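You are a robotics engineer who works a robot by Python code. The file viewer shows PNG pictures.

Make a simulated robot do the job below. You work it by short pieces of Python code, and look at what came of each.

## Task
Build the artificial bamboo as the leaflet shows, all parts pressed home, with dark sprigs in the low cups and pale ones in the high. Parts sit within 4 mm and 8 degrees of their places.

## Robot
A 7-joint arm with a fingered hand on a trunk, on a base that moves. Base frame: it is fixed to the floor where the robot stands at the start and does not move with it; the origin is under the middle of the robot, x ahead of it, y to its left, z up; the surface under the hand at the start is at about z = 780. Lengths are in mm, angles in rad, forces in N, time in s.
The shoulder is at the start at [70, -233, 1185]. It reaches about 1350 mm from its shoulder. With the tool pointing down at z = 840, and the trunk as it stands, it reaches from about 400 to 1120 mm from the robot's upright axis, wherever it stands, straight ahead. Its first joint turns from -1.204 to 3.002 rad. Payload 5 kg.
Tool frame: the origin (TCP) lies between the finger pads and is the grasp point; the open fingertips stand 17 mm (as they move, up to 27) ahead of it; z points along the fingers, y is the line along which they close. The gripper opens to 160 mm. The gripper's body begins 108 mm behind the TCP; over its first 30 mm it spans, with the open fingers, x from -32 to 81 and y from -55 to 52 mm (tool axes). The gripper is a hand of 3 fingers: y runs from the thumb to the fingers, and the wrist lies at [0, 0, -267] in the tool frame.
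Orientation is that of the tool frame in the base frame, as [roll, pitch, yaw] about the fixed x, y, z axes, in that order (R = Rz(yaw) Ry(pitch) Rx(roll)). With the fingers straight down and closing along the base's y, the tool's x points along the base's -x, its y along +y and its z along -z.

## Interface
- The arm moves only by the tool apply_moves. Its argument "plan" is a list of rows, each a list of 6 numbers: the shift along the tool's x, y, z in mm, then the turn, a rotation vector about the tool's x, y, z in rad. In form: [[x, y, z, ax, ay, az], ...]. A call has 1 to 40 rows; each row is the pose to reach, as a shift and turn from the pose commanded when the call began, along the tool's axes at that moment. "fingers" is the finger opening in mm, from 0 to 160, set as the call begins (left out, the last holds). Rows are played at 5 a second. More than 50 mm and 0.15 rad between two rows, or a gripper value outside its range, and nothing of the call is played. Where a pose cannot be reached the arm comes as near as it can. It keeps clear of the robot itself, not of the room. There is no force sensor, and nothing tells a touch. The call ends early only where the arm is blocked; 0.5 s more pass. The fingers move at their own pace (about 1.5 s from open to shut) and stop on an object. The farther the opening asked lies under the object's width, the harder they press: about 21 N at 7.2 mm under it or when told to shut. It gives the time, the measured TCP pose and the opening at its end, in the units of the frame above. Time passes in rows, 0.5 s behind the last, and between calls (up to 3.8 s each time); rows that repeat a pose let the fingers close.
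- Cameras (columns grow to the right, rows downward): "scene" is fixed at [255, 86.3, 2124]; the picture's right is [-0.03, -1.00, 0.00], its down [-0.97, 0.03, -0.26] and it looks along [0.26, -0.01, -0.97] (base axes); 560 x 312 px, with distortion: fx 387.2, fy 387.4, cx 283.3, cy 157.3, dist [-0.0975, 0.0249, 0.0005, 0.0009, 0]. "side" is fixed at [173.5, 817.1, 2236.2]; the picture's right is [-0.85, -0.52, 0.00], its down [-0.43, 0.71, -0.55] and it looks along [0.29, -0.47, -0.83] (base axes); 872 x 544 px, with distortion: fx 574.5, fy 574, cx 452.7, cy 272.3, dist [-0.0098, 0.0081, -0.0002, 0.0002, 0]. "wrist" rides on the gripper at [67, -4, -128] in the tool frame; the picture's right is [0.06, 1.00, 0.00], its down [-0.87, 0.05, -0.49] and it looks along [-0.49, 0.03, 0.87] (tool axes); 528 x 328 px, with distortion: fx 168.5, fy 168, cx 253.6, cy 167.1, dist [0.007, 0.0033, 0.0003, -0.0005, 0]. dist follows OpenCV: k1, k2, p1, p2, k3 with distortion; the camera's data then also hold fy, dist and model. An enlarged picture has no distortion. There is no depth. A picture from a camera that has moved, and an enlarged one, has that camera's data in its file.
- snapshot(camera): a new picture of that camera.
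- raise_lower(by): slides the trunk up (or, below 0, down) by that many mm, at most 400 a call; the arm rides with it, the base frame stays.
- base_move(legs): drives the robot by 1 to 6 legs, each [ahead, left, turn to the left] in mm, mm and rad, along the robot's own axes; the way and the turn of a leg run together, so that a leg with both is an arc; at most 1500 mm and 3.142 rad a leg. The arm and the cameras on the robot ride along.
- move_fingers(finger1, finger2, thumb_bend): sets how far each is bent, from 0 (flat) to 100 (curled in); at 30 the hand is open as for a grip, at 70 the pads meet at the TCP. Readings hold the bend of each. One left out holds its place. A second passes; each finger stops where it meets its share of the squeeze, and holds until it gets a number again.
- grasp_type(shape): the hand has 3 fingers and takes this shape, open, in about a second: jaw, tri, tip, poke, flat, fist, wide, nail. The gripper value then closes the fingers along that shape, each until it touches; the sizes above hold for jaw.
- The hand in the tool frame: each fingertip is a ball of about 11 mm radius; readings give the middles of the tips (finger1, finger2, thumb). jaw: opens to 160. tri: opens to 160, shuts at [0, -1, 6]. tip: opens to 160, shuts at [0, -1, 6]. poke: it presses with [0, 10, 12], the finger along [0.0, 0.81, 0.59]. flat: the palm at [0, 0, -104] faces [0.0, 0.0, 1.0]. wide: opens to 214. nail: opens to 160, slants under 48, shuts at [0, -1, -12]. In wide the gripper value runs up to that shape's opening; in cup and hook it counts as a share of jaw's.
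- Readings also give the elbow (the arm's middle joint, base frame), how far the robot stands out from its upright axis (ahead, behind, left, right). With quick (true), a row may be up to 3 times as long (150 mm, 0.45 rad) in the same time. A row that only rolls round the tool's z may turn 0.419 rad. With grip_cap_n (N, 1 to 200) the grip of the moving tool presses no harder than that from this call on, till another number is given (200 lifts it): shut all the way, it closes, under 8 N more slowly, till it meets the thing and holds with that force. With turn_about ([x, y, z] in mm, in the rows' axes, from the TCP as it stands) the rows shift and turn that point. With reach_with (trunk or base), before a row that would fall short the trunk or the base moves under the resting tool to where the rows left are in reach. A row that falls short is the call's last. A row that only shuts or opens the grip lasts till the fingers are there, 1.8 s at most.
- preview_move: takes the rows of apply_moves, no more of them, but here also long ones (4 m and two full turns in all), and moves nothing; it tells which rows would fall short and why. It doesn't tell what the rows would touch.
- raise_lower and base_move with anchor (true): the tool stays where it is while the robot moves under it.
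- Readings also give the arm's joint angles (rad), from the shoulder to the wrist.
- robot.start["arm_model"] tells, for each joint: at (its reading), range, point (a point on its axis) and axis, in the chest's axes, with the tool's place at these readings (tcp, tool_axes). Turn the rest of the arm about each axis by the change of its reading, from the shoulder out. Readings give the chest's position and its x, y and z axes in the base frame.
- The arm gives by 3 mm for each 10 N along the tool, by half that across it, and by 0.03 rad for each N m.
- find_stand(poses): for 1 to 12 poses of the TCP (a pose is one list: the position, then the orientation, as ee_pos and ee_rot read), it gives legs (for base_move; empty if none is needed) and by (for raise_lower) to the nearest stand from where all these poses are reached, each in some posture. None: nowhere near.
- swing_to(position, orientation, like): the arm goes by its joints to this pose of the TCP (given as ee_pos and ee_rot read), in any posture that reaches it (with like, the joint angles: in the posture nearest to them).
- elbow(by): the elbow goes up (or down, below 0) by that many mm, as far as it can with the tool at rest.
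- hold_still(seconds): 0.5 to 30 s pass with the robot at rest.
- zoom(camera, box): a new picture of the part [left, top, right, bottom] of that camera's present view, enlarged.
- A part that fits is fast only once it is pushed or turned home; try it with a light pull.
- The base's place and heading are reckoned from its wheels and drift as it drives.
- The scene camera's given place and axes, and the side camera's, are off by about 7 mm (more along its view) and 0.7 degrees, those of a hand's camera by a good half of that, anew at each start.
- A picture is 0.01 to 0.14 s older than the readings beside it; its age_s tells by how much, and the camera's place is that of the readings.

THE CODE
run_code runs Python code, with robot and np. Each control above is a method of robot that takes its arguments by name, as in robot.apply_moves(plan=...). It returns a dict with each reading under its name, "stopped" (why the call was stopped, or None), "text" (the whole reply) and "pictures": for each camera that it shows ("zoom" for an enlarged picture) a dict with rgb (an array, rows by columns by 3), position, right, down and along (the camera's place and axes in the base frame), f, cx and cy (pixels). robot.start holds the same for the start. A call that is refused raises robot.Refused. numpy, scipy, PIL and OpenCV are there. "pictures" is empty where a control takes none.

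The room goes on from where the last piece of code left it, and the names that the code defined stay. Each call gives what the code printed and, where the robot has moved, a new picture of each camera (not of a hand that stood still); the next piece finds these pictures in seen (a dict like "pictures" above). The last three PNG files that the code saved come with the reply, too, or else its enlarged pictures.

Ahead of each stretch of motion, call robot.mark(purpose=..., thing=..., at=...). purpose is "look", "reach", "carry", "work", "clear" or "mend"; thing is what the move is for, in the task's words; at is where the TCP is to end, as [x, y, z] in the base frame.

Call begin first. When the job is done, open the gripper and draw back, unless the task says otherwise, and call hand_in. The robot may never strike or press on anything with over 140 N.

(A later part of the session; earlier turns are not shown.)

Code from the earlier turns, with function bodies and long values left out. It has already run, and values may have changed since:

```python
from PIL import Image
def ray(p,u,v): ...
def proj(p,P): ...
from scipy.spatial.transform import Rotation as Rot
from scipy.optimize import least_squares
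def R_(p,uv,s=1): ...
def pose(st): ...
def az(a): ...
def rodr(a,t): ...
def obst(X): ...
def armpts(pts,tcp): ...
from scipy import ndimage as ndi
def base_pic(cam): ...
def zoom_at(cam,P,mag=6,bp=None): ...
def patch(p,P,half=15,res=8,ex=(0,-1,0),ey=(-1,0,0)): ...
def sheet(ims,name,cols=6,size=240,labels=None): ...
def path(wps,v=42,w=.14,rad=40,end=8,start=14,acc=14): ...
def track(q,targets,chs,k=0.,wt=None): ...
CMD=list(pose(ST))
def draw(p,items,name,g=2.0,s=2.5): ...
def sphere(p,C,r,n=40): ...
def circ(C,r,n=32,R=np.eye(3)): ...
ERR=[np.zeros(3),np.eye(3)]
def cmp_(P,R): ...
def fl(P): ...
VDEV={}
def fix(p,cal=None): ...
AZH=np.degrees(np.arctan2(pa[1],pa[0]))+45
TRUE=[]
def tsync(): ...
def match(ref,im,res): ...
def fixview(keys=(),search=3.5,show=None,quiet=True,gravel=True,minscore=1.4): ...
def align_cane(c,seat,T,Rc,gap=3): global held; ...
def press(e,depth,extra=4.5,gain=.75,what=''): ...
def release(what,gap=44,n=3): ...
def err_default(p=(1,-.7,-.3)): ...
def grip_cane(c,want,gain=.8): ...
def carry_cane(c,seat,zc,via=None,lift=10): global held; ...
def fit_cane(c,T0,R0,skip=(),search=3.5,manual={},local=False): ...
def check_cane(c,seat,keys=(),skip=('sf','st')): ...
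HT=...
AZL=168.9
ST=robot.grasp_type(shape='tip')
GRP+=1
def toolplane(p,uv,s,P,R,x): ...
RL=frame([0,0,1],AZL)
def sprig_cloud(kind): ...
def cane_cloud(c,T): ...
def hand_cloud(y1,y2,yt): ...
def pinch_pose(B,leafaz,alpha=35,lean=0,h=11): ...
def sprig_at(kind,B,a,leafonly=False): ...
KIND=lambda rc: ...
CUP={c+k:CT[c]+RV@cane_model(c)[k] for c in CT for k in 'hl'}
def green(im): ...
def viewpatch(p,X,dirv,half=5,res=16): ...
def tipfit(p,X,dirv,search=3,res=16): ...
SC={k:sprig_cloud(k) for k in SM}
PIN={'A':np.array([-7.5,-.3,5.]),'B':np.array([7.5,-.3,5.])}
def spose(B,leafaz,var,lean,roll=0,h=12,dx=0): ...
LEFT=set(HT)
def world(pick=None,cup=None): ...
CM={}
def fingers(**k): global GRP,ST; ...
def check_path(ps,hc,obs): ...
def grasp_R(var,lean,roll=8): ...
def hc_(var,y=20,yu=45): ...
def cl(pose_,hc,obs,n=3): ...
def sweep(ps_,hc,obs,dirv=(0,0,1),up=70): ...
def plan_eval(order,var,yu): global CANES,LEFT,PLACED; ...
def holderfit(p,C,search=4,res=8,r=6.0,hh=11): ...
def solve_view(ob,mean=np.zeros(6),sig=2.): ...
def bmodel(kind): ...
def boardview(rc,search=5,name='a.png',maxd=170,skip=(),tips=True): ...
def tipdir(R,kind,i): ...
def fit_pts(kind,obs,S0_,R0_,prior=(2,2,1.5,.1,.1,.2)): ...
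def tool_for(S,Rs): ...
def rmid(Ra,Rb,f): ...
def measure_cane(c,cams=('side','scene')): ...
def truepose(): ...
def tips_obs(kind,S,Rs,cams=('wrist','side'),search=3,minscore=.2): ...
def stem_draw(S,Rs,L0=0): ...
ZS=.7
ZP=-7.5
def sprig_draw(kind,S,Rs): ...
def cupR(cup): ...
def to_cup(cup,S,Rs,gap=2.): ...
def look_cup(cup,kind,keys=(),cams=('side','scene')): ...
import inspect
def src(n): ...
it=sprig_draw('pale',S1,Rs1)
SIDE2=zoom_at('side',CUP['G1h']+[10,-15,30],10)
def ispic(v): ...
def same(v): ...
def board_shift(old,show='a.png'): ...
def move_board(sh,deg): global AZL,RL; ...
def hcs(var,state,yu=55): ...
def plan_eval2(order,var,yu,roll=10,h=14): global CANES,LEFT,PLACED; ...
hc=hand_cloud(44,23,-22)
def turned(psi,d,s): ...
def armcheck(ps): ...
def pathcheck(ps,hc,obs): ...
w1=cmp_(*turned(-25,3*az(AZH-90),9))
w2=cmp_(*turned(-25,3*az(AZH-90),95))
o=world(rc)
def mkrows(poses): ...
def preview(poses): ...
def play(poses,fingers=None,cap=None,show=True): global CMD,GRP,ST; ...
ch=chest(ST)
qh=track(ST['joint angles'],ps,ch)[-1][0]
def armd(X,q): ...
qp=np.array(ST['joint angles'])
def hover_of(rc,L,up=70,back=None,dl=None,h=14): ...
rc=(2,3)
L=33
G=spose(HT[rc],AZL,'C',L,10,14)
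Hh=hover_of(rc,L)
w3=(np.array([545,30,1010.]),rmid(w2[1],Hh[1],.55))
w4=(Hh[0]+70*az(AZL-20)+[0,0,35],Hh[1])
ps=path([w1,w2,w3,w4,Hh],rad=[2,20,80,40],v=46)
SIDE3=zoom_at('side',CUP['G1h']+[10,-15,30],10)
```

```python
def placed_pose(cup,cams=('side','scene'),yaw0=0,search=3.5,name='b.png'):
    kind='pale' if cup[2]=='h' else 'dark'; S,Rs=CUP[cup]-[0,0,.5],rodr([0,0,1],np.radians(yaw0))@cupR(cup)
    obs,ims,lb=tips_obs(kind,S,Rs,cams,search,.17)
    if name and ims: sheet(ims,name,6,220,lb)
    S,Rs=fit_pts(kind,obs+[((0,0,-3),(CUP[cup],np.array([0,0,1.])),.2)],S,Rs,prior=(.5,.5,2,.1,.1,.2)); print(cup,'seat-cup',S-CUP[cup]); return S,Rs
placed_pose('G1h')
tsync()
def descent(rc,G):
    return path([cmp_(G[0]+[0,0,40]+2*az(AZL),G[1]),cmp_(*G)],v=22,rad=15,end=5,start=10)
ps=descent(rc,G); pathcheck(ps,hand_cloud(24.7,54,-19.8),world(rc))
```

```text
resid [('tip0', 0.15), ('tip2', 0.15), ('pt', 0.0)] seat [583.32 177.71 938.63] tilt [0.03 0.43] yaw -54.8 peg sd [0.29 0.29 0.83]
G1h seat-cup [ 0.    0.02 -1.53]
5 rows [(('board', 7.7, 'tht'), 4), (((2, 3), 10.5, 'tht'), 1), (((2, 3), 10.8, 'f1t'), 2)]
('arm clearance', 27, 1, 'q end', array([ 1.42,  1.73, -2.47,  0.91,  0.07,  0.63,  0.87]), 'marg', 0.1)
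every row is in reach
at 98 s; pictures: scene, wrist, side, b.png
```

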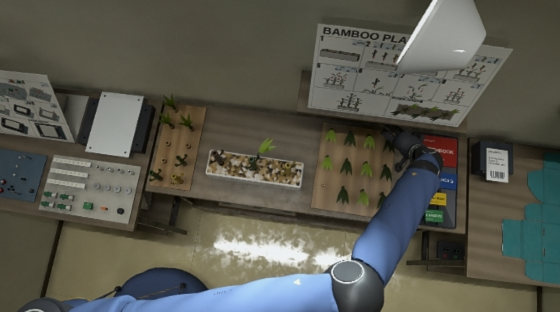

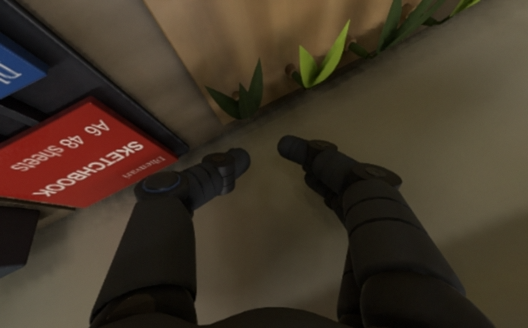

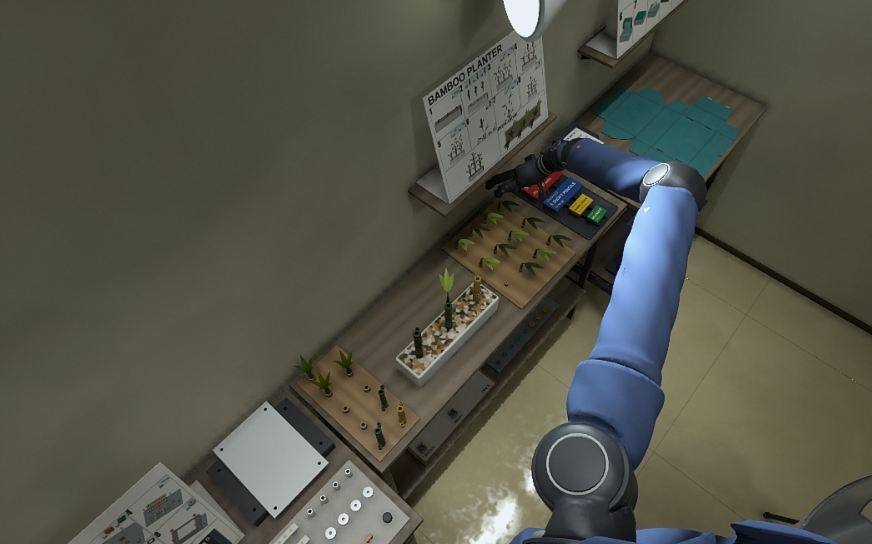

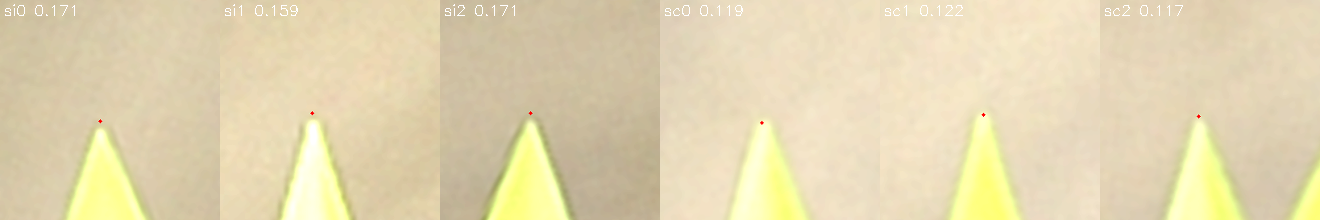

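```python
play(ps)
def pinch_err(rc,P,R,var='C',h=14):
    X=HT[rc]+RL@[.2+h*.045,0,h]; d=R.T@(X-P)-PIN[var]; print('stem from pinch point, tool',d,'base',R@d); return R@d
P,R=boardview(rc,search=3.5); d=pinch_err(rc,P,R)
m=bmodel('dark'); it=sprig_draw('dark',HT[rc],RL@rodr([0,1,0],.045))+[(circ(HT[rc],6),(0,255,255))]+[(sphere(P+R@np.array(t),10,fix(base_pic(c))['position']),(255,255,0)) for t in ST['fingertips'] for c in ['wrist']][:0]
Image.fromarray(np.hstack([draw(zoom_at('wrist',HT[rc]+[0,0,15],3.5),it,None,3.5,2.5)[:816,260:1060],draw(zoom_at('side',HT[rc]+[0,0,15],14),it,None,4,1.5)[:816,354:954]])).save('b.png')
```

```text
t 100.2 rows 5 tcp [ 668.4 -284.3  817.1] err [-0.15 -0.13  0.07] rot err(mrad) [ 2. -0. -2.] gap 31.4 q [ 1.36  1.75 -2.38  0.94  0.03  0.62  0.84] elb [ 242.    6. 1368.]
(2, 3) [-0.1  0.1  0. ] (0.69, 0.23)
(2, 2) [0. 2. 0.] (0.81, 0.06)
(1, 3) [ 2.  -1.9  0. ] (0.06, 0.02)
tip 0 [-0.15  1.47  0.28] 0.733
tip 2 [-0.37 -1.01  0.1 ] 0.584
view dev [-1.51  1.02  2.21] [-0.5 -0.4 -0. ] cost 1.6 n 3 true-cmd [ 1.72 -2.3   1.64] [-1.  1.  2.]
stem from pinch point, tool [-0.07 -0.19  2.01] base [ 1.05 -0.06 -1.72]
Traceback (most recent call last):
  File "code108", line 5, in <module>
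    m=bmodel('dark'); it=sprig_draw('dark',HT[rc],RL@rodr([0,1,0],.045))+[(circ(HT[rc],6),(0,255,255))]+[(sphere(P+R@np.array(t),10,fix(base_pic(c))['position']),(255,255,0)) for t in ST['fingertips'] for c in ['wrist']][:0]
                                                                                                          ~~~~~~^^^^^^^^^^^^^^^^^^^^^^^^^^^^^^^^^^^^^^^^^^^^^^^^^
  File "code34", line 13, in sphere
    o=fix(p)['position']; d=C-o; D=np.linalg.norm(d); d/=D; a=np.cross(d,[.3,.5,.8]); a/=np.linalg.norm(a); b=np.cross(d,a); t=np.linspace(0,2*np.pi,n,endpoint=False)[:,None]
      ~~~^^^
  File "code39", line 4, in fix
    d=(cal or CAL)[p['cam']]
                   ~^^^^^^^
IndexError: only integers, slices (`:`), ellipsis (`...`), numpy.newaxis (`None`) and integer or boolean arrays are valid indices
at 100 s; pictures: scene, wrist, side, a.png
```

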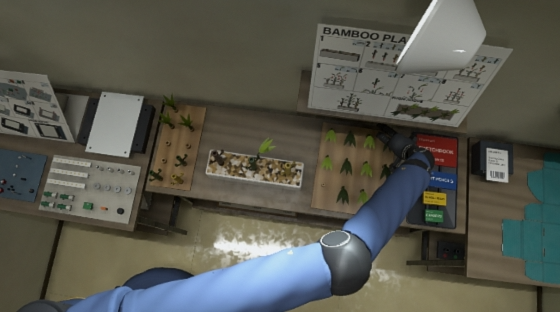

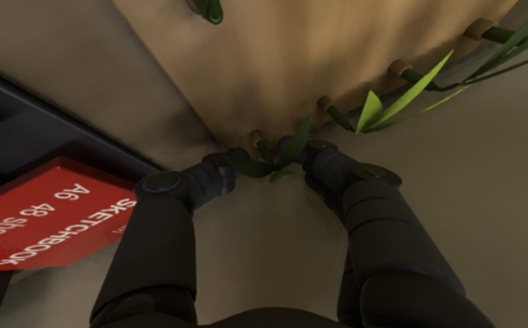

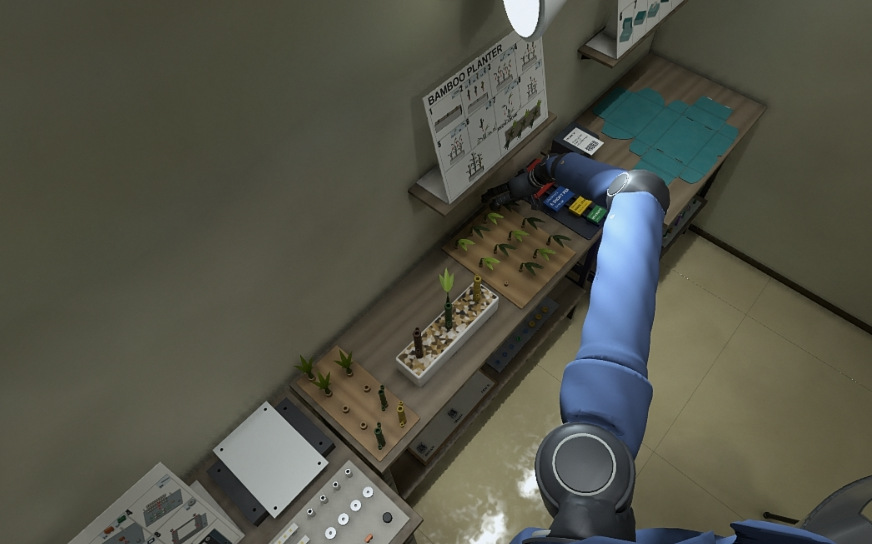

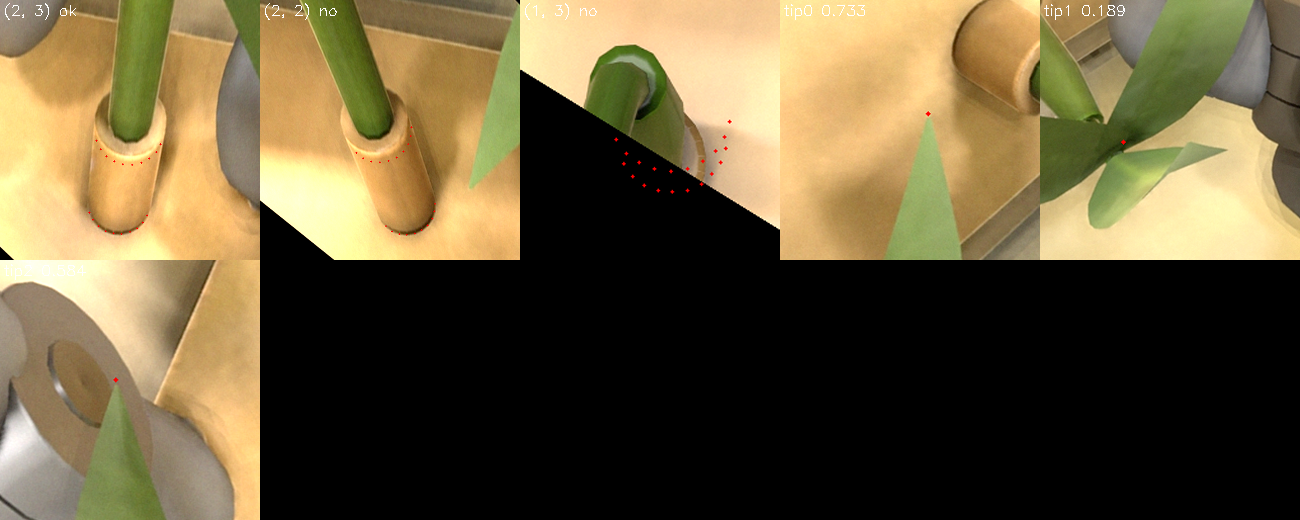

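```python
def boardview2(rc,name='a.png',maxd=150,search=4,mean=None,quiet=False,held_out=False):
    mean=np.zeros(6) if mean is None else mean
    VDEV[GRP]=mean.copy(); bw=base_pic('wrist'); cam=fix(bw); cache={}
    def pic(k,X):
        if k not in cache: cache[k]=zoom_at('wrist',X,5,bw)
        return cache[k]
    for it in range(3):
        ob=[]; ims=[];lb=[]; sr=(search,3,1.5)[it]; txt=''
        for k in sorted(HT,key=lambda k:np.linalg.norm(HT[k]-HT[rc])):
            X=HT[k]; d=X-cam['position']
            if np.linalg.norm(X-HT[rc])>maxd or d@cam['along']<40 or np.linalg.norm(d[:2])>1.6*abs(d[2]): continue
            u,v=proj(cam,X)[0]
            if not(12<u<516 and 14<v<314): continue
            p=pic(k,X); Q,uv,v=holderfit(p,X,sr); ok=holderfit.last[0]>.4 and holderfit.last[1]>(.1 if holderfit.last[0]<.6 else 0); ims.append(v); lb.append(f'{k} {"ok" if ok else "no"}')
            txt+=f'{k} {(Q-X)[:2]} {holderfit.last}; '
            if ok: ob.append((k,p,uv,X,.15 if k==rc else .25))
        for k in LEFT:
            if np.linalg.norm(HT[k]-HT[rc])>75 or (held_out and k==rc): continue
            m=bmodel(KIND(k))
            for i in range(3):
                X=HT[k]+RL@m[f'tip{i}']; dv=tipdir(RL@rodr([0,1,0],.045),KIND(k),i); w=X-cam['position']
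                if w@cam['along']<30 or abs(w@dv)/np.linalg.norm(w)/np.linalg.norm(dv)>.95: continue
                p=pic((k,i),X)
                if p is None: continue
                Q,uv,v=tipfit(p,X,dv,min(sr,3.5))
                if tipfit.last>.25: ob.append((i,p,uv,X,.35)); txt+=f't{k}{i} {np.linalg.norm(Q-X):.1f}; '; ims.append(v); lb.append(f'{k} tip{i} {tipfit.last}')
        s=solve_view(ob,mean,2.5)
    if not quiet: print(txt)
    P,R=truepose(); TRUE.append((CMD[0].copy(),CMD[1].copy(),P,R,pose(ST)[0]))
    if ims and name: sheet(ims,name,min(len(ims),7),190,lb)
    print('view dev',s.x[:3],(1000*s.x[3:]).round(1),'cost',round(s.cost,1),'n',len(ob),'true-cmd',P-CMD[0],(1000*Rot.from_matrix(R@CMD[1].T).as_rotvec()).round())
    return P,R
P,R=boardview2(rc,mean=VDEV[GRP]); d=pinch_err(rc,P,R)
def pickpic(rc,P,R,S=None,Rs=None):
    it=sprig_draw(KIND(rc),HT[rc] if S is None else S,RL@rodr([0,1,0],.045) if Rs is None else Rs)+[(circ(HT[rc],6),(0,255,255))]
    A=[]
    for cam,mag,s,sl in (('wrist',3.5,2.5,slice(260,1060)),('side',14,1.5,slice(354,954))):
        q=zoom_at(cam,HT[rc]+[0,0,15],mag); A.append(draw(q,it+[(sphere(P+R@np.array(t),10,q),(255,255,0)) for t in ST['fingertips']],None,4,s)[:816,sl])
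    Image.fromarray(np.hstack(A)).save('b.png')
pickpic(rc,P,R)
```

```text
(2, 3) [0. 0.] (0.74, 0.39); (2, 2) [0.  0.2] (0.81, 0.34); t(2, 3)0 0.1; t(2, 3)2 0.0; t(2, 2)0 0.7; t(2, 2)1 1.0; t(2, 2)2 0.4; 
view dev [-1.48  0.65  4.95] [ 1.  -1.7  1.2] cost 13.3 n 7 true-cmd [ 3.72 -2.7  -0.28] [0. 3. 1.]
stem from pinch point, tool [ 0.79 -0.11 -0.65] base [-0.95  0.34  0.19]
Traceback (most recent call last):
  File "code109", line 40, in <module>
    pickpic(rc,P,R)
    ~~~~~~~^^^^^^^^
  File "code109", line 38, in pickpic
    q=zoom_at(cam,HT[rc]+[0,0,15],mag); A.append(draw(q,it+[(sphere(P+R@np.array(t),10,q),(255,255,0)) for t in ST['fingertips']],None,4,s)[:816,sl])
                                                             ~~~~~~^^^^^^^^^^^^^^^^^^^^^^
  File "code34", line 13, in sphere
    o=fix(p)['position']; d=C-o; D=np.linalg.norm(d); d/=D; a=np.cross(d,[.3,.5,.8]); a/=np.linalg.norm(a); b=np.cross(d,a); t=np.linspace(0,2*np.pi,n,endpoint=False)[:,None]
      ~~~^^^
  File "code39", line 4, in fix
    d=(cal or CAL)[p['cam']]
                   ~^^^^^^^
IndexError: only integers, slices (`:`), ellipsis (`...`), numpy.newaxis (`None`) and integer or boolean arrays are valid indices
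at 100 s; pictures: a.png
```

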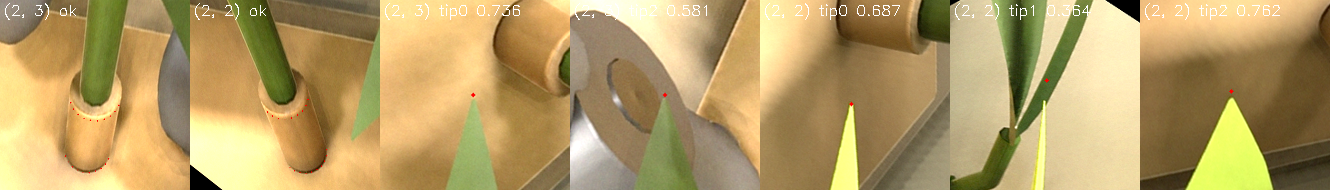

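```python
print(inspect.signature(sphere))
vd=VDEV[GRP].copy()
fingers(finger1=76,thumb_bend=76)
P,R=boardview2(rc,mean=vd,held_out=True,search=3)
def pickpic(rc,P,R,S=None,Rs=None):
    it=sprig_draw(KIND(rc),HT[rc] if S is None else S,RL@rodr([0,1,0],.045) if Rs is None else Rs)+[(circ(HT[rc],6),(0,255,255))]
    A=[]
    for cam,mag,s,sl in (('wrist',3,2.5,slice(160,1060)),('side',14,1.5,slice(404,904))):
        pickpic.q[cam]=q=zoom_at(cam,HT[rc]+[0,0,15],mag); A.append(draw(q,it,None,4,s)[:816,sl])
    Image.fromarray(np.hstack(A)).save('b.png')
pickpic.q={}
pickpic(rc,P,R,HT[rc],rodr([0,0,1],np.radians(10))@RL@rodr([0,1,0],.045))
```

```text
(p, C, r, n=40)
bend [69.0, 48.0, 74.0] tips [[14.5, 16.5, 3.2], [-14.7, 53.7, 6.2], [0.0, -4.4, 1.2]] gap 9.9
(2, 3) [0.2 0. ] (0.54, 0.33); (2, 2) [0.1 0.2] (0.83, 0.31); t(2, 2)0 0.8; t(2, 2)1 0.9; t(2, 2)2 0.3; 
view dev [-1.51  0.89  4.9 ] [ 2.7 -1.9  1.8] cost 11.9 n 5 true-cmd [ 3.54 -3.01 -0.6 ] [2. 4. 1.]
at 101 s; pictures: scene, wrist, side, a.png, b.png
```

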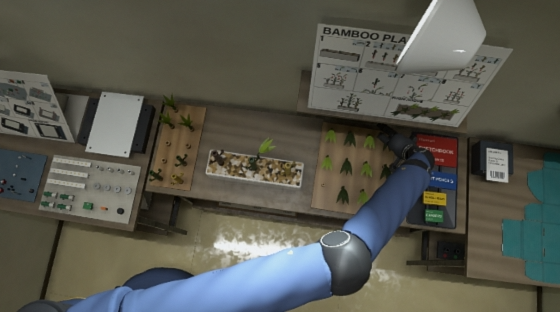

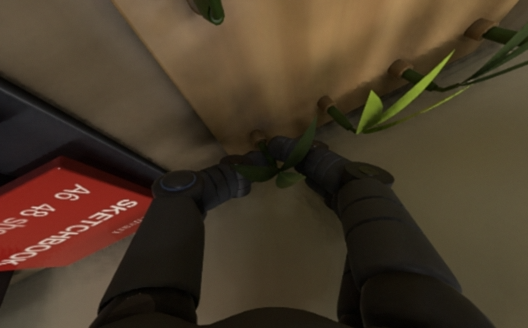

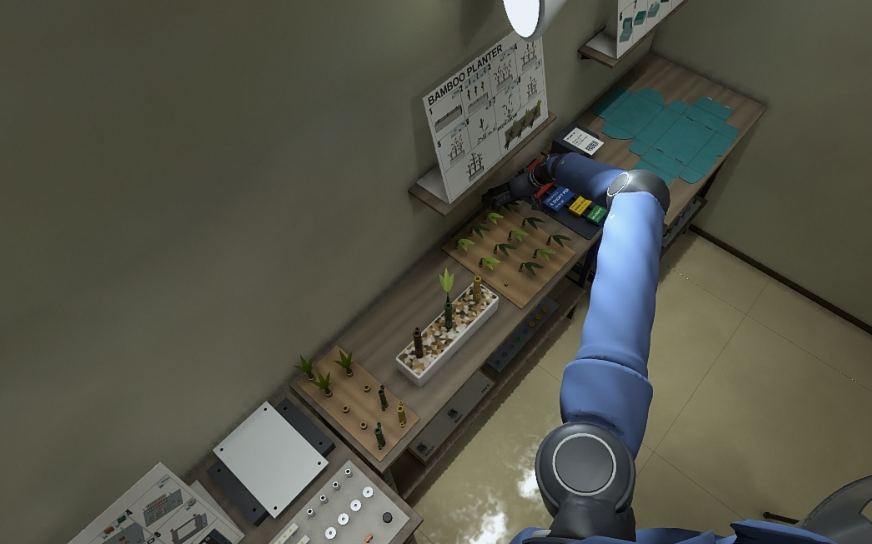

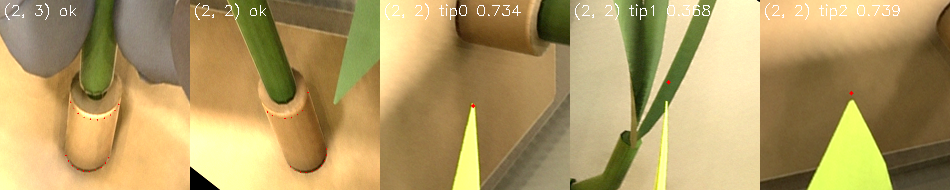

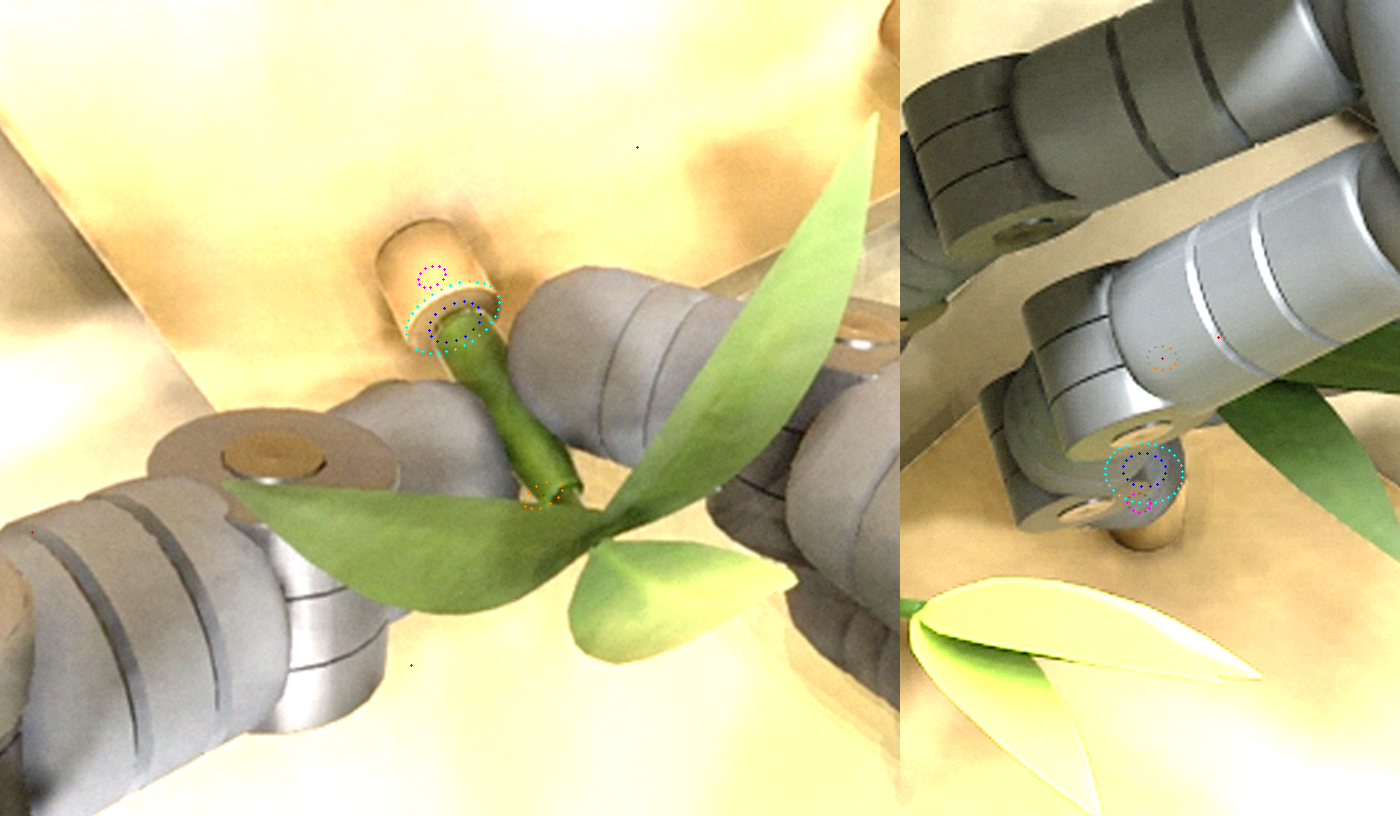

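```python
def seek(kind,S,Rs,yaws=np.arange(-18,19,4.),tips=(0,2),c=13):
    """coarse search of the sprig's roll in the fingers"""
    q=zoom_at('wrist',S+Rs@[40,0,48],2.4); best=[]
    for y in yaws:
        Rr=Rs@rodr([0,0,1],np.radians(y)); sc=0; ob=[]
        for i in tips:
            X=S+Rr@CM[kind][f'tip{i}']; Q,uv,v=tipfit(q,X,tipdir(Rr,kind,i),3.2,8); sc+=tipfit.last; ob.append((f'tip{i}',ray(fix(q),*uv),.2))
        best.append((sc,y,ob))
    best.sort(key=lambda b:-b[0]); print('seek',[(round(b[0],2),b[1]) for b in best[:4]])
    return Rs@rodr([0,0,1],np.radians(best[0][1])),best[0][2]
Rg,ob=seek('dark',HT[rc],RL@rodr([0,1,0],.045))
q=pickpic.q['wrist']; W_=lambda u,v:R_(q,(u+160,v),2.5)
ob2=ob+[('tip1',W_(798,581),.3),('base',W_(603,527),.4),((0,0,-1),(HT[rc],np.array([0,0,1.])),.3)]
Sg,Rg=fit_pts('dark',ob2,HT[rc],Rg,prior=(1,1,.7,.1,.1,.2)); print(Sg-HT[rc])
held=(R.T@(Sg-P),R.T@Rg); print(held)
pickpic(rc,P,R,Sg,Rg)
```

```text
seek [(0.62, np.float64(-2.0)), (0.46, np.float64(-6.0)), (0.43, np.float64(-10.0)), (0.39, np.float64(2.0))]
resid [('tip0', 0.22), ('tip2', 0.3), ('tip1', 1.37), ('base', 1.59), ('pt', 0.13)] seat [ 671.53 -278.45  797.05] tilt [0.34 2.4 ] yaw 169.5 peg sd [0.32 0.31 0.47]
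[-0.12  0.07 -0.25]
(array([13.39, -0.52, 16.51]), array([[ 0.79, -0.48, -0.38],
       [-0.32, -0.85,  0.41],
       [-0.52, -0.2 , -0.83]]))
at 101 s; pictures: b.png
```

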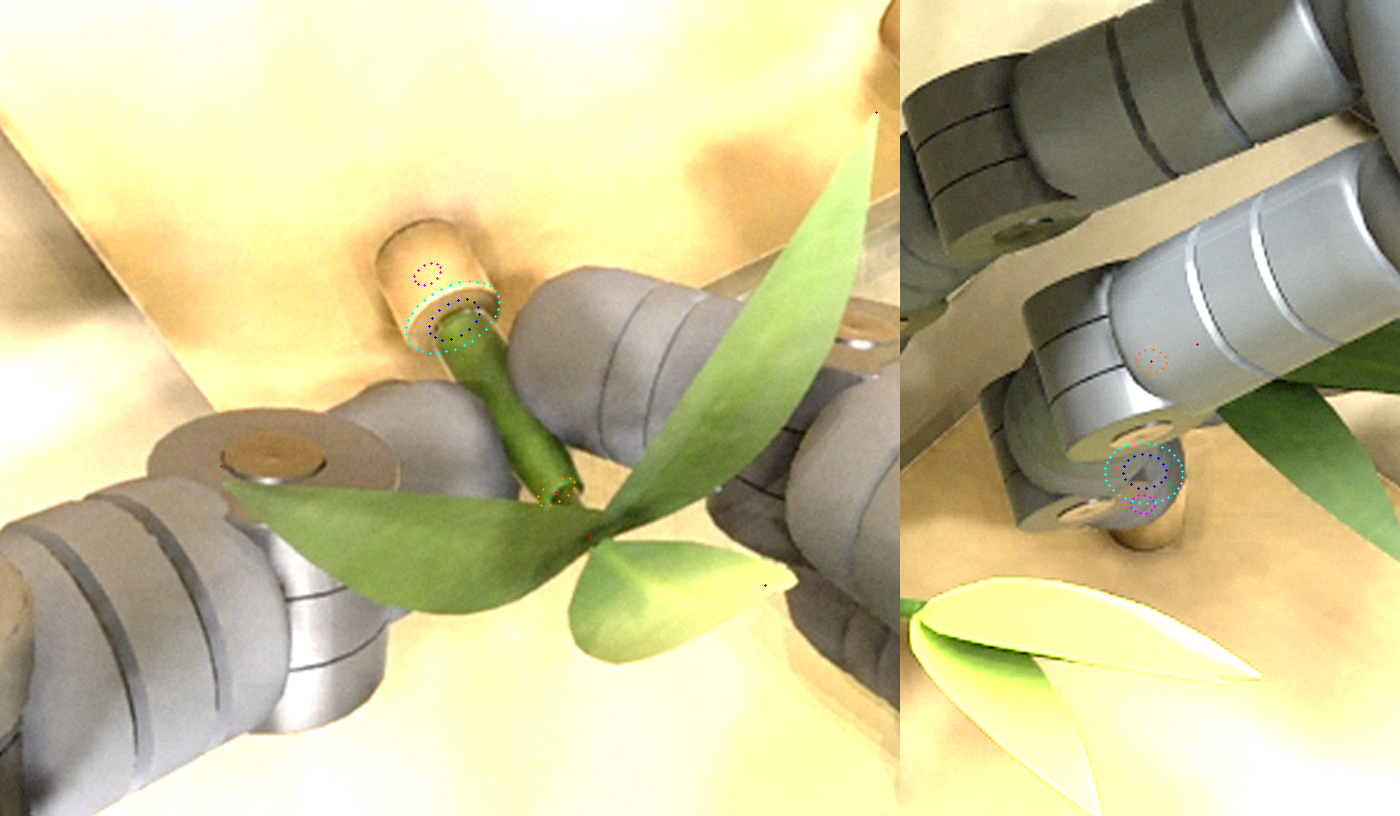

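```python
ob2=[('tip0',W_(878,113),.15),('tip2',W_(222,481),.15),('tip1',W_(800,581),.3),('base',W_(603,527),.6),((0,0,-1),(HT[rc],np.array([0,0,1.])),.3)]
Sg,Rg=fit_pts('dark',ob2,HT[rc],Rg,prior=(1,1,2,.1,.1,.2)); print(Sg-HT[rc])
held=(R.T@(Sg-P),R.T@Rg); print(held)
def with_sprig(hc,kind):
    Q,r=SC[kind]; return np.vstack([hc[0],held[0]+Q@held[1].T]),np.concatenate([hc[1],r]),np.concatenate([hc[2],['sprig']*len(r)])
def hand_now():
    t=ST['fingertips']; return hand_cloud(t[0][1],t[1][1],t[2][1])
def cup_hover(cup,gap=9,off=4):
    Rs=cupR(cup); return tool_for(CUP[cup]+[0,0,-ZP+gap]+off*Rs[:,0],Rs)
LEFT.discard(rc); cup='Y1l'
tsync(); C0=CMD[0].copy(); R0=CMD[1].copy(); ax=Rg[:,2]*.5+np.array([0,0,.5])
Hc=cup_hover(cup); E=np.array([1.5,-.7,-.3]); Hc=(Hc[0]-E,Hc[1])
wps=[(C0+20*ax,R0),(C0+[0,0,58]+10*az(AZL),R0),(C0+[0,0,115]+85*az(AZL-20),R0),(Hc[0]+[-45,-50,50],Hc[1]),(Hc[0]+[0,0,30]+4*az(124),Hc[1]),Hc]
ps=path(wps,rad=[6,20,50,30,12],v=45,start=8,end=6,acc=12); ERR[0]=E
pathcheck(ps[1:],with_sprig(hand_now(),'dark'),world(None,cup))
print(sweep(tool_for(CUP[cup],cupR(cup)),hand_now(),world(None,cup),up=21))
```

```text
resid [('tip0', 0.06), ('tip2', 0.15), ('tip1', 1.15), ('base', 1.46), ('pt', 0.15)] seat [ 671.51 -278.46  797.88] tilt [0.32 3.25] yaw 170.2 peg sd [0.36 0.31 0.72]
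[-0.15  0.06  0.58]
(array([13.07, -0.22, 15.8 ]), array([[ 0.79, -0.49, -0.37],
       [-0.33, -0.84,  0.42],
       [-0.52, -0.21, -0.83]]))
16 rows [(('Y1', 7.0, 'tht'), 15), (('Y1', 7.8, 'tht'), 14), (('Y1', 9.6, 'tht'), 13)]
('arm clearance', 29, 1, 'q end', array([ 1.08,  2.14, -1.75,  2.3 , -0.57, -0.67,  1.73]), 'marg', 0.18)
every row is in reach
[('Y1', 3.5, 'tht'), ('G1h', 11.2, 'f2'), ('G1', 44.4, 'f1')]
at 101 s; pictures: scene, wrist, side
```

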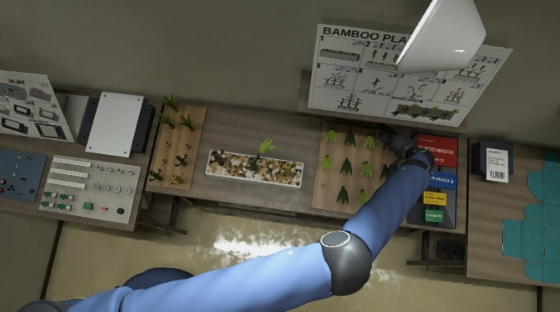

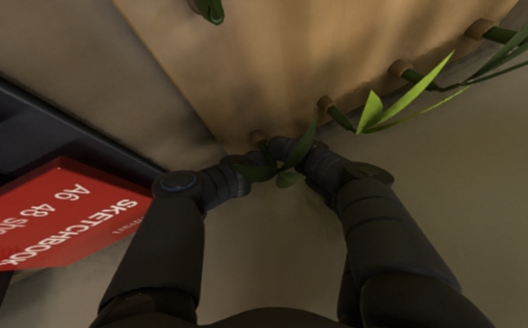

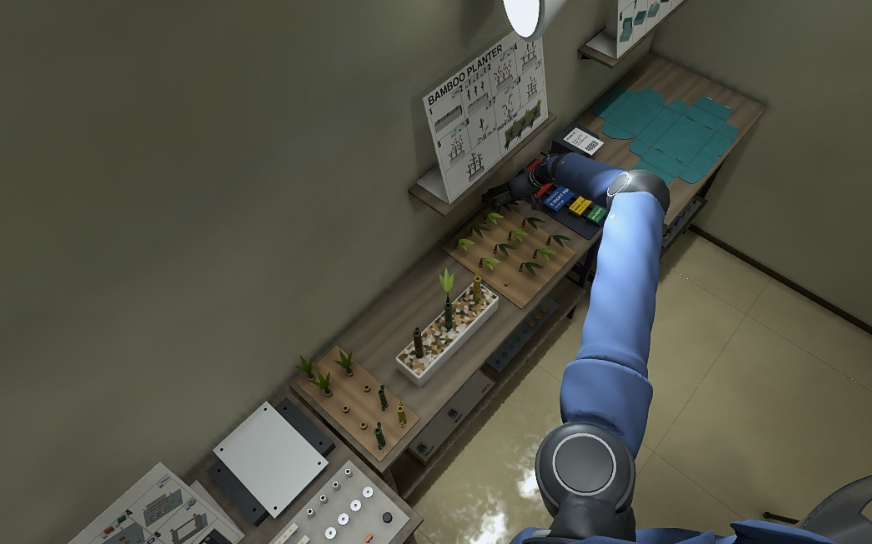

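```python
robot.mark(purpose='carry',thing='dark sprig to the low cup of the thick yellow cane',at=fl(tool_for(CUP[cup],cupR(cup))[0]))
play(ps); print(ST['bend'],ST['fingertips'])
P,R=fixview(['Y1t','Y1h','G1t','G1l'],show='a.png',quiet=False)
S,Rs=P+R@held[0],R@held[1]
def cuppic(cup,S,Rs,kind,name='b.png',g=2.5):
    it=sprig_draw(kind,S,Rs)+[(circ(CUP[cup],4.6),(0,255,255)),(circ(CUP[cup],2.9,16),(0,255,255))]
    cuppic.q=q=zoom_at('wrist',S+Rs@[10,0,20],3); cuppic.z=z=zoom_at('wrist',S+[0,0,-2],9)
    Image.fromarray(np.hstack([draw(q,it,None,g,2.5)[:816,160:1060],draw(z,it,None,g,2.5)[:816,410:910]])).save(name)
cuppic(cup,S,Rs,'dark')
```

```text
t 105.7 rows 17 tcp [524.6 101.6 945.8] err [ 0.05 -0.07  0.73] rot err(mrad) [ 1. -6.  0.] gap 9.4 q [ 1.07  2.15 -1.74  2.31 -0.57 -0.68  1.73] elb [  70.    9. 1509.]
[68.0, 48.0, 75.0] [[14.5, 16.5, 3.2], [-14.7, 53.7, 6.2], [-0.4, -3.2, 0.4]]
Y1t [ 0.7  -0.35  0.  ] (array([9.6, 5.2]), np.float64(1.36))
Y1h [ 1.9  -1.85  0.  ] (array([4.1, 3. ]), np.float64(0.25))
G1t [-0.4  0.3  0. ] (array([8.8, 4.5]), np.float64(1.52))
view dev [0.6  0.89 2.63] [ 0.6 -0.2  0.4] cost 4.4 gravel 7 rings 1 true [527.05 100.77 944.05] true-cmd [ 2.49 -0.9  -1.02] [ 2. -1.  1.]
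at 106 s; pictures: scene, wrist, side, a.png, b.png
```

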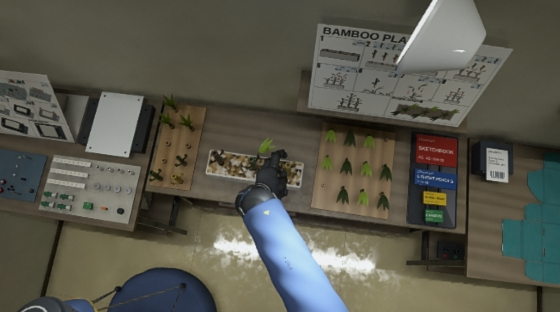

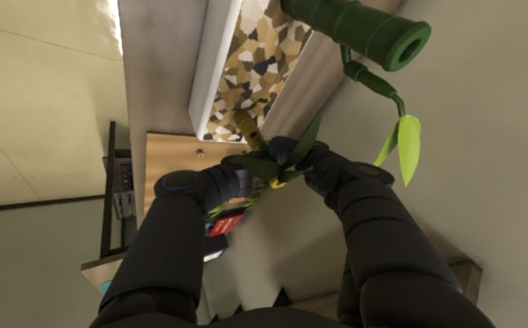

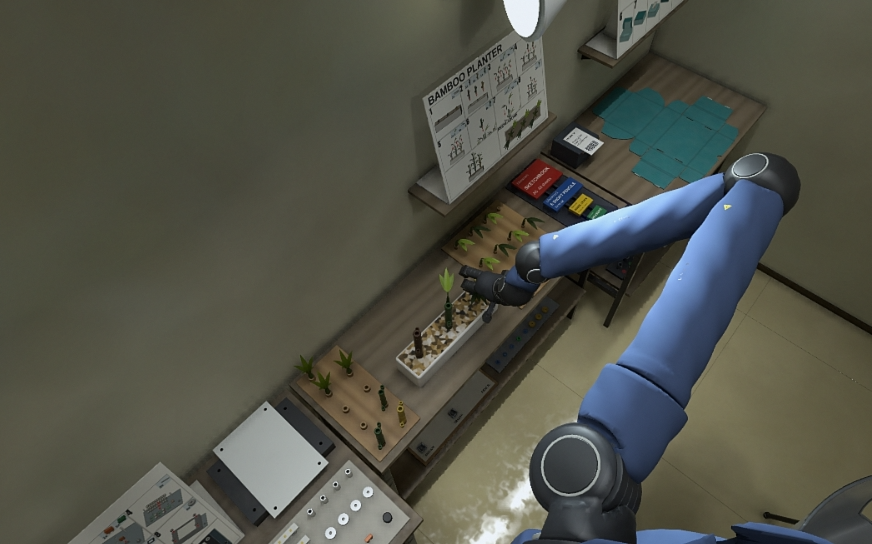

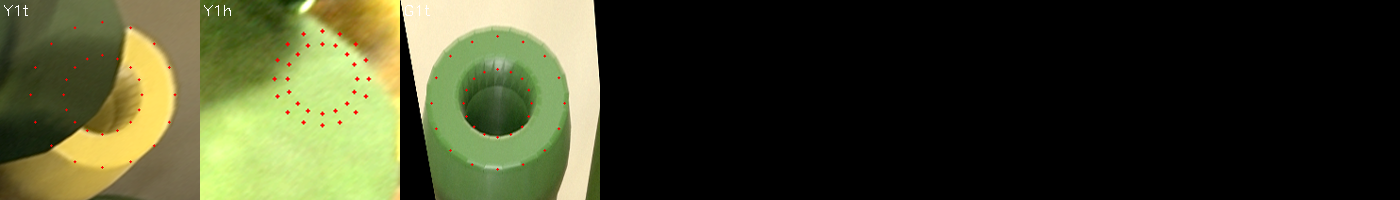

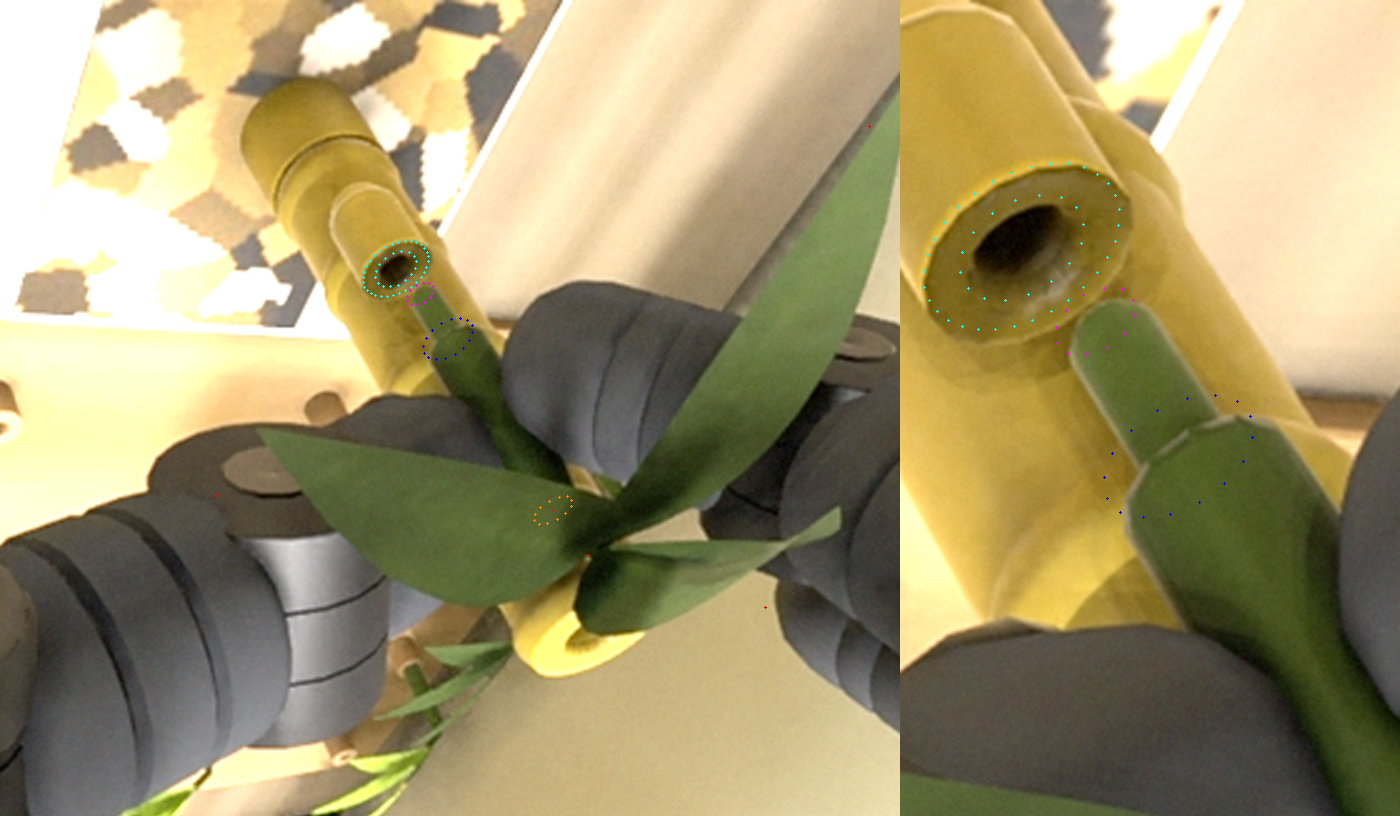

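```python
def edge_obs(p,X,Nn,search,sig=1.0):
    """strongest colour edge along Nn (unit, 3D) about each X; gives pixel, strength"""
    q=fix(p); f=ndi.gaussian_filter(np.sqrt(p['rgb'].astype(np.float32)+4),(sig,sig,0)); t=np.arange(-search,search+.001,.03); out=[]
    for x,n in zip(X,Nn):
        uv=proj(q,x+t[:,None]*n); v=np.stack([ndi.map_coordinates(f[...,k],[uv[:,1],uv[:,0]],order=1) for k in range(3)],1)
        g=np.linalg.norm(np.gradient(v,axis=0),axis=1)/.03; i=(g*np.exp(-.5*(t/search/1.0)**2)).argmax(); out.append((uv[i],g[i],t[i]))
    return out
RP,RS=1.8,3.35
def sprig_edges(S,Rs,o):
    ax=Rs[:,2]; d=S-o; d/=np.linalg.norm(d); n=np.cross(ax,d); n/=np.linalg.norm(n); m=np.cross(n,ax); m*=np.sign(m@d)*-1   # m: toward the camera
    up=np.cross(n,d); up*=np.sign(up@ax); X=[];Nn=[];tag=[]
    for z,r in ((-5.5,RP),(-4.5,RP),(-3.5,RP),(1.8,RS),(3,RS),(4.2,RS)):
        for s in (-1,1): X.append(S+ax*z+s*r*n); Nn.append(s*n); tag.append('side')
    for z,r,tg,A in ((ZP+.45,RP-.15,'end',(-30,0,30)),(ZS+.1,RS-.1,'sh',(-40,-20,0,20,40))):
        for a in np.radians(A):
            X.append(S+ax*z+r*(np.cos(a)*m+np.sin(a)*n)); v=-np.cos(a)*up+np.sin(a)*.6*n; Nn.append(v/np.linalg.norm(v)); tag.append(tg)
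    return np.array(X),np.array(Nn),tag
def fit_sprig(kind,S,Rs,tips,z,prior=(1.5,1.5,1.5,.06,.06,.1),searches=(.9,.5,.35)):
    o=fix(z)['position']; S0_,R0_=S.copy(),Rs.copy(); c=np.array([0,0,13.]); q=fix(z); x=np.zeros(6)
    def T(x):
        R=Rot.from_rotvec(x[3:]).as_matrix()@R0_; return S0_+R0_@c+x[:3]-R@c,R
    for sr in searches:
        X,Nn,tag=sprig_edges(*T(x),o); E=edge_obs(z,X,Nn,sr); rays=np.array([ray(q,*e[0])[1] for e in E]); w=np.array([min(1,e[1]/3) for e in E])
        def res(x):
            S,R=T(x); X,Nn,_=sprig_edges(S,R,o); Y=o+rays*np.einsum('ij,ij->i',X-o,rays)[:,None]
            return np.concatenate([np.cross(S+R@CM[kind][k]-oo,d)/s for k,(oo,d),s in tips]+[w*np.einsum('ij,ij->i',Y-X,Nn)/.15,x/np.array(prior)])
        s=least_squares(res,x,loss='soft_l1',x_scale=[1,1,1,.02,.02,.02]); x=s.x
    S,R=T(x); nt=3*len(tips); C=np.linalg.inv(s.jac.T@s.jac); tip=lambda x:(lambda S,R:S+R@[0,0,ZP])(*T(x)); J=np.array([(tip(x+np.eye(6)[i]*1e-4)-tip(x))/1e-4 for i in range(6)]).T
    print('tips',[round(float(np.linalg.norm(s.fun[3*i:3*i+3])*t[2]),2) for i,t in enumerate(tips)],'edges',(s.fun[nt:-6]*.15).round(2),'tilt',np.degrees(R[:2,2]),'yaw',round(np.degrees(np.arctan2(R[1,0],R[0,0])),1),'peg sd',np.sqrt(np.diag(J@C@J.T)))
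    fit_sprig.uv=[e[0] for e in E]
    return S,R
def cupfit(z,C,search=1.2):
    """middle of the cup's rim as seen in z, in the rim's plane"""
    half=8; res=12; im=patch(z,C,half,res); f=ndi.gaussian_filter(np.sqrt(im.astype(float)+4),(1.5,1.5,0)); gy,gx=np.gradient(f,axis=(0,1)); c0=half*res
    th=np.linspace(0,2*np.pi,48,endpoint=False); cs,sn=np.cos(th),np.sin(th); g=np.arange(-search,search+.01,.05); Cc=np.array(np.meshgrid(g,g)).reshape(2,-1).T; best=None
    for r in (4.5,4.65,4.8):
        x=c0+(Cc[:,0,None]+r*cs)*res; y=c0+(Cc[:,1,None]+r*sn)*res
        e=sum((ndi.map_coordinates(gx[...,k],[y,x],order=1)*cs+ndi.map_coordinates(gy[...,k],[y,x],order=1)*sn)**2 for k in range(3))**.25; s=e.mean(1); i=s.argmax()
        if best is None or s[i]>best[0]: best=(s[i],r,Cc[i])
    cupfit.last=(round(float(best[0]),2),best[1]); return np.array(C)+[-best[2][1],-best[2][0],0]
def tips_now(kind,S,Rs,wide=True,name='a.png'):
    q=zoom_at('wrist',S+Rs@[40,0,48],2.4); ob=[];ims=[];lb=[]
    for i in (0,2):
        X=S+Rs@CM[kind][f'tip{i}']; dv=tipdir(Rs,kind,i)
        if wide: X,uv,v=tipfit(q,X,dv,7,6)
        z=zoom_at('wrist',X,6); Q,uv,v=tipfit(z,X,dv,1.2,20); ims.append(v); lb.append(f'tip{i} {tipfit.last}')
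        if tipfit.last>.12: ob.append((f'tip{i}',ray(fix(z),*uv),.15))
    if name: sheet(ims,name,2,260,lb)
    return ob
def cuppic(cup,S,Rs,kind,name='b.png',g=2.5,C=None):
    C=CUP[cup] if C is None else C
    it=sprig_draw(kind,S,Rs)+[(circ(C,4.6),(0,255,255)),(circ(C,2.9,16),(0,255,255))]
    cuppic.q=q=zoom_at('wrist',S+Rs@[10,0,20],3); cuppic.z=z=zoom_at('wrist',S+[0,0,-2],9)
    Image.fromarray(np.hstack([draw(q,it,None,g,2.5)[:816,200:1100],draw(z,it[1:]+[(sprig_edges(S,Rs,fix(z)['position'])[0],(255,0,0))],None,g,2.5)[:816,410:910]])).save(name)
z=zoom_at('wrist',S+[0,0,-4],7); Cs=cupfit(z,CUP[cup]); print('cup seen',Cs-CUP[cup],cupfit.last)
tp=tips_now('dark',S,Rs)
S1,Rs1=fit_pts('dark',tp,S,Rs,prior=(1,1,1,.1,.1,.2))
S1,Rs1=fit_sprig('dark',S1,Rs1,tp,z); print('held',R.T@(S1-P),'tip-cup',S1+Rs1@[0,0,ZP]-Cs)
cuppic(cup,S1,Rs1,'dark',C=Cs)
```

```text
cup seen [ 0.3 -0.3  0. ] (0.72, 4.8)
resid [('tip0', 0.01), ('tip2', 0.01)] seat [533.69 107.93 926.18] tilt [-0.27  1.42] yaw 121.5 peg sd [1.17 0.86 0.91]
tips [0.05, 0.05] edges [ 0.14  0.    0.14  0.    0.14  0.   -0.13  0.09  0.08  0.24  0.05  0.24 -0.    0.06  0.11 -0.14 -0.01  0.    0.05 -0.23] tilt [-0.28  1.36] yaw 121.7 peg sd [0.19 0.23 0.25]
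held [13.19 -0.   15.69] tip-cup [-1.38  3.46  8.44]
at 106 s; pictures: a.png, b.png
```

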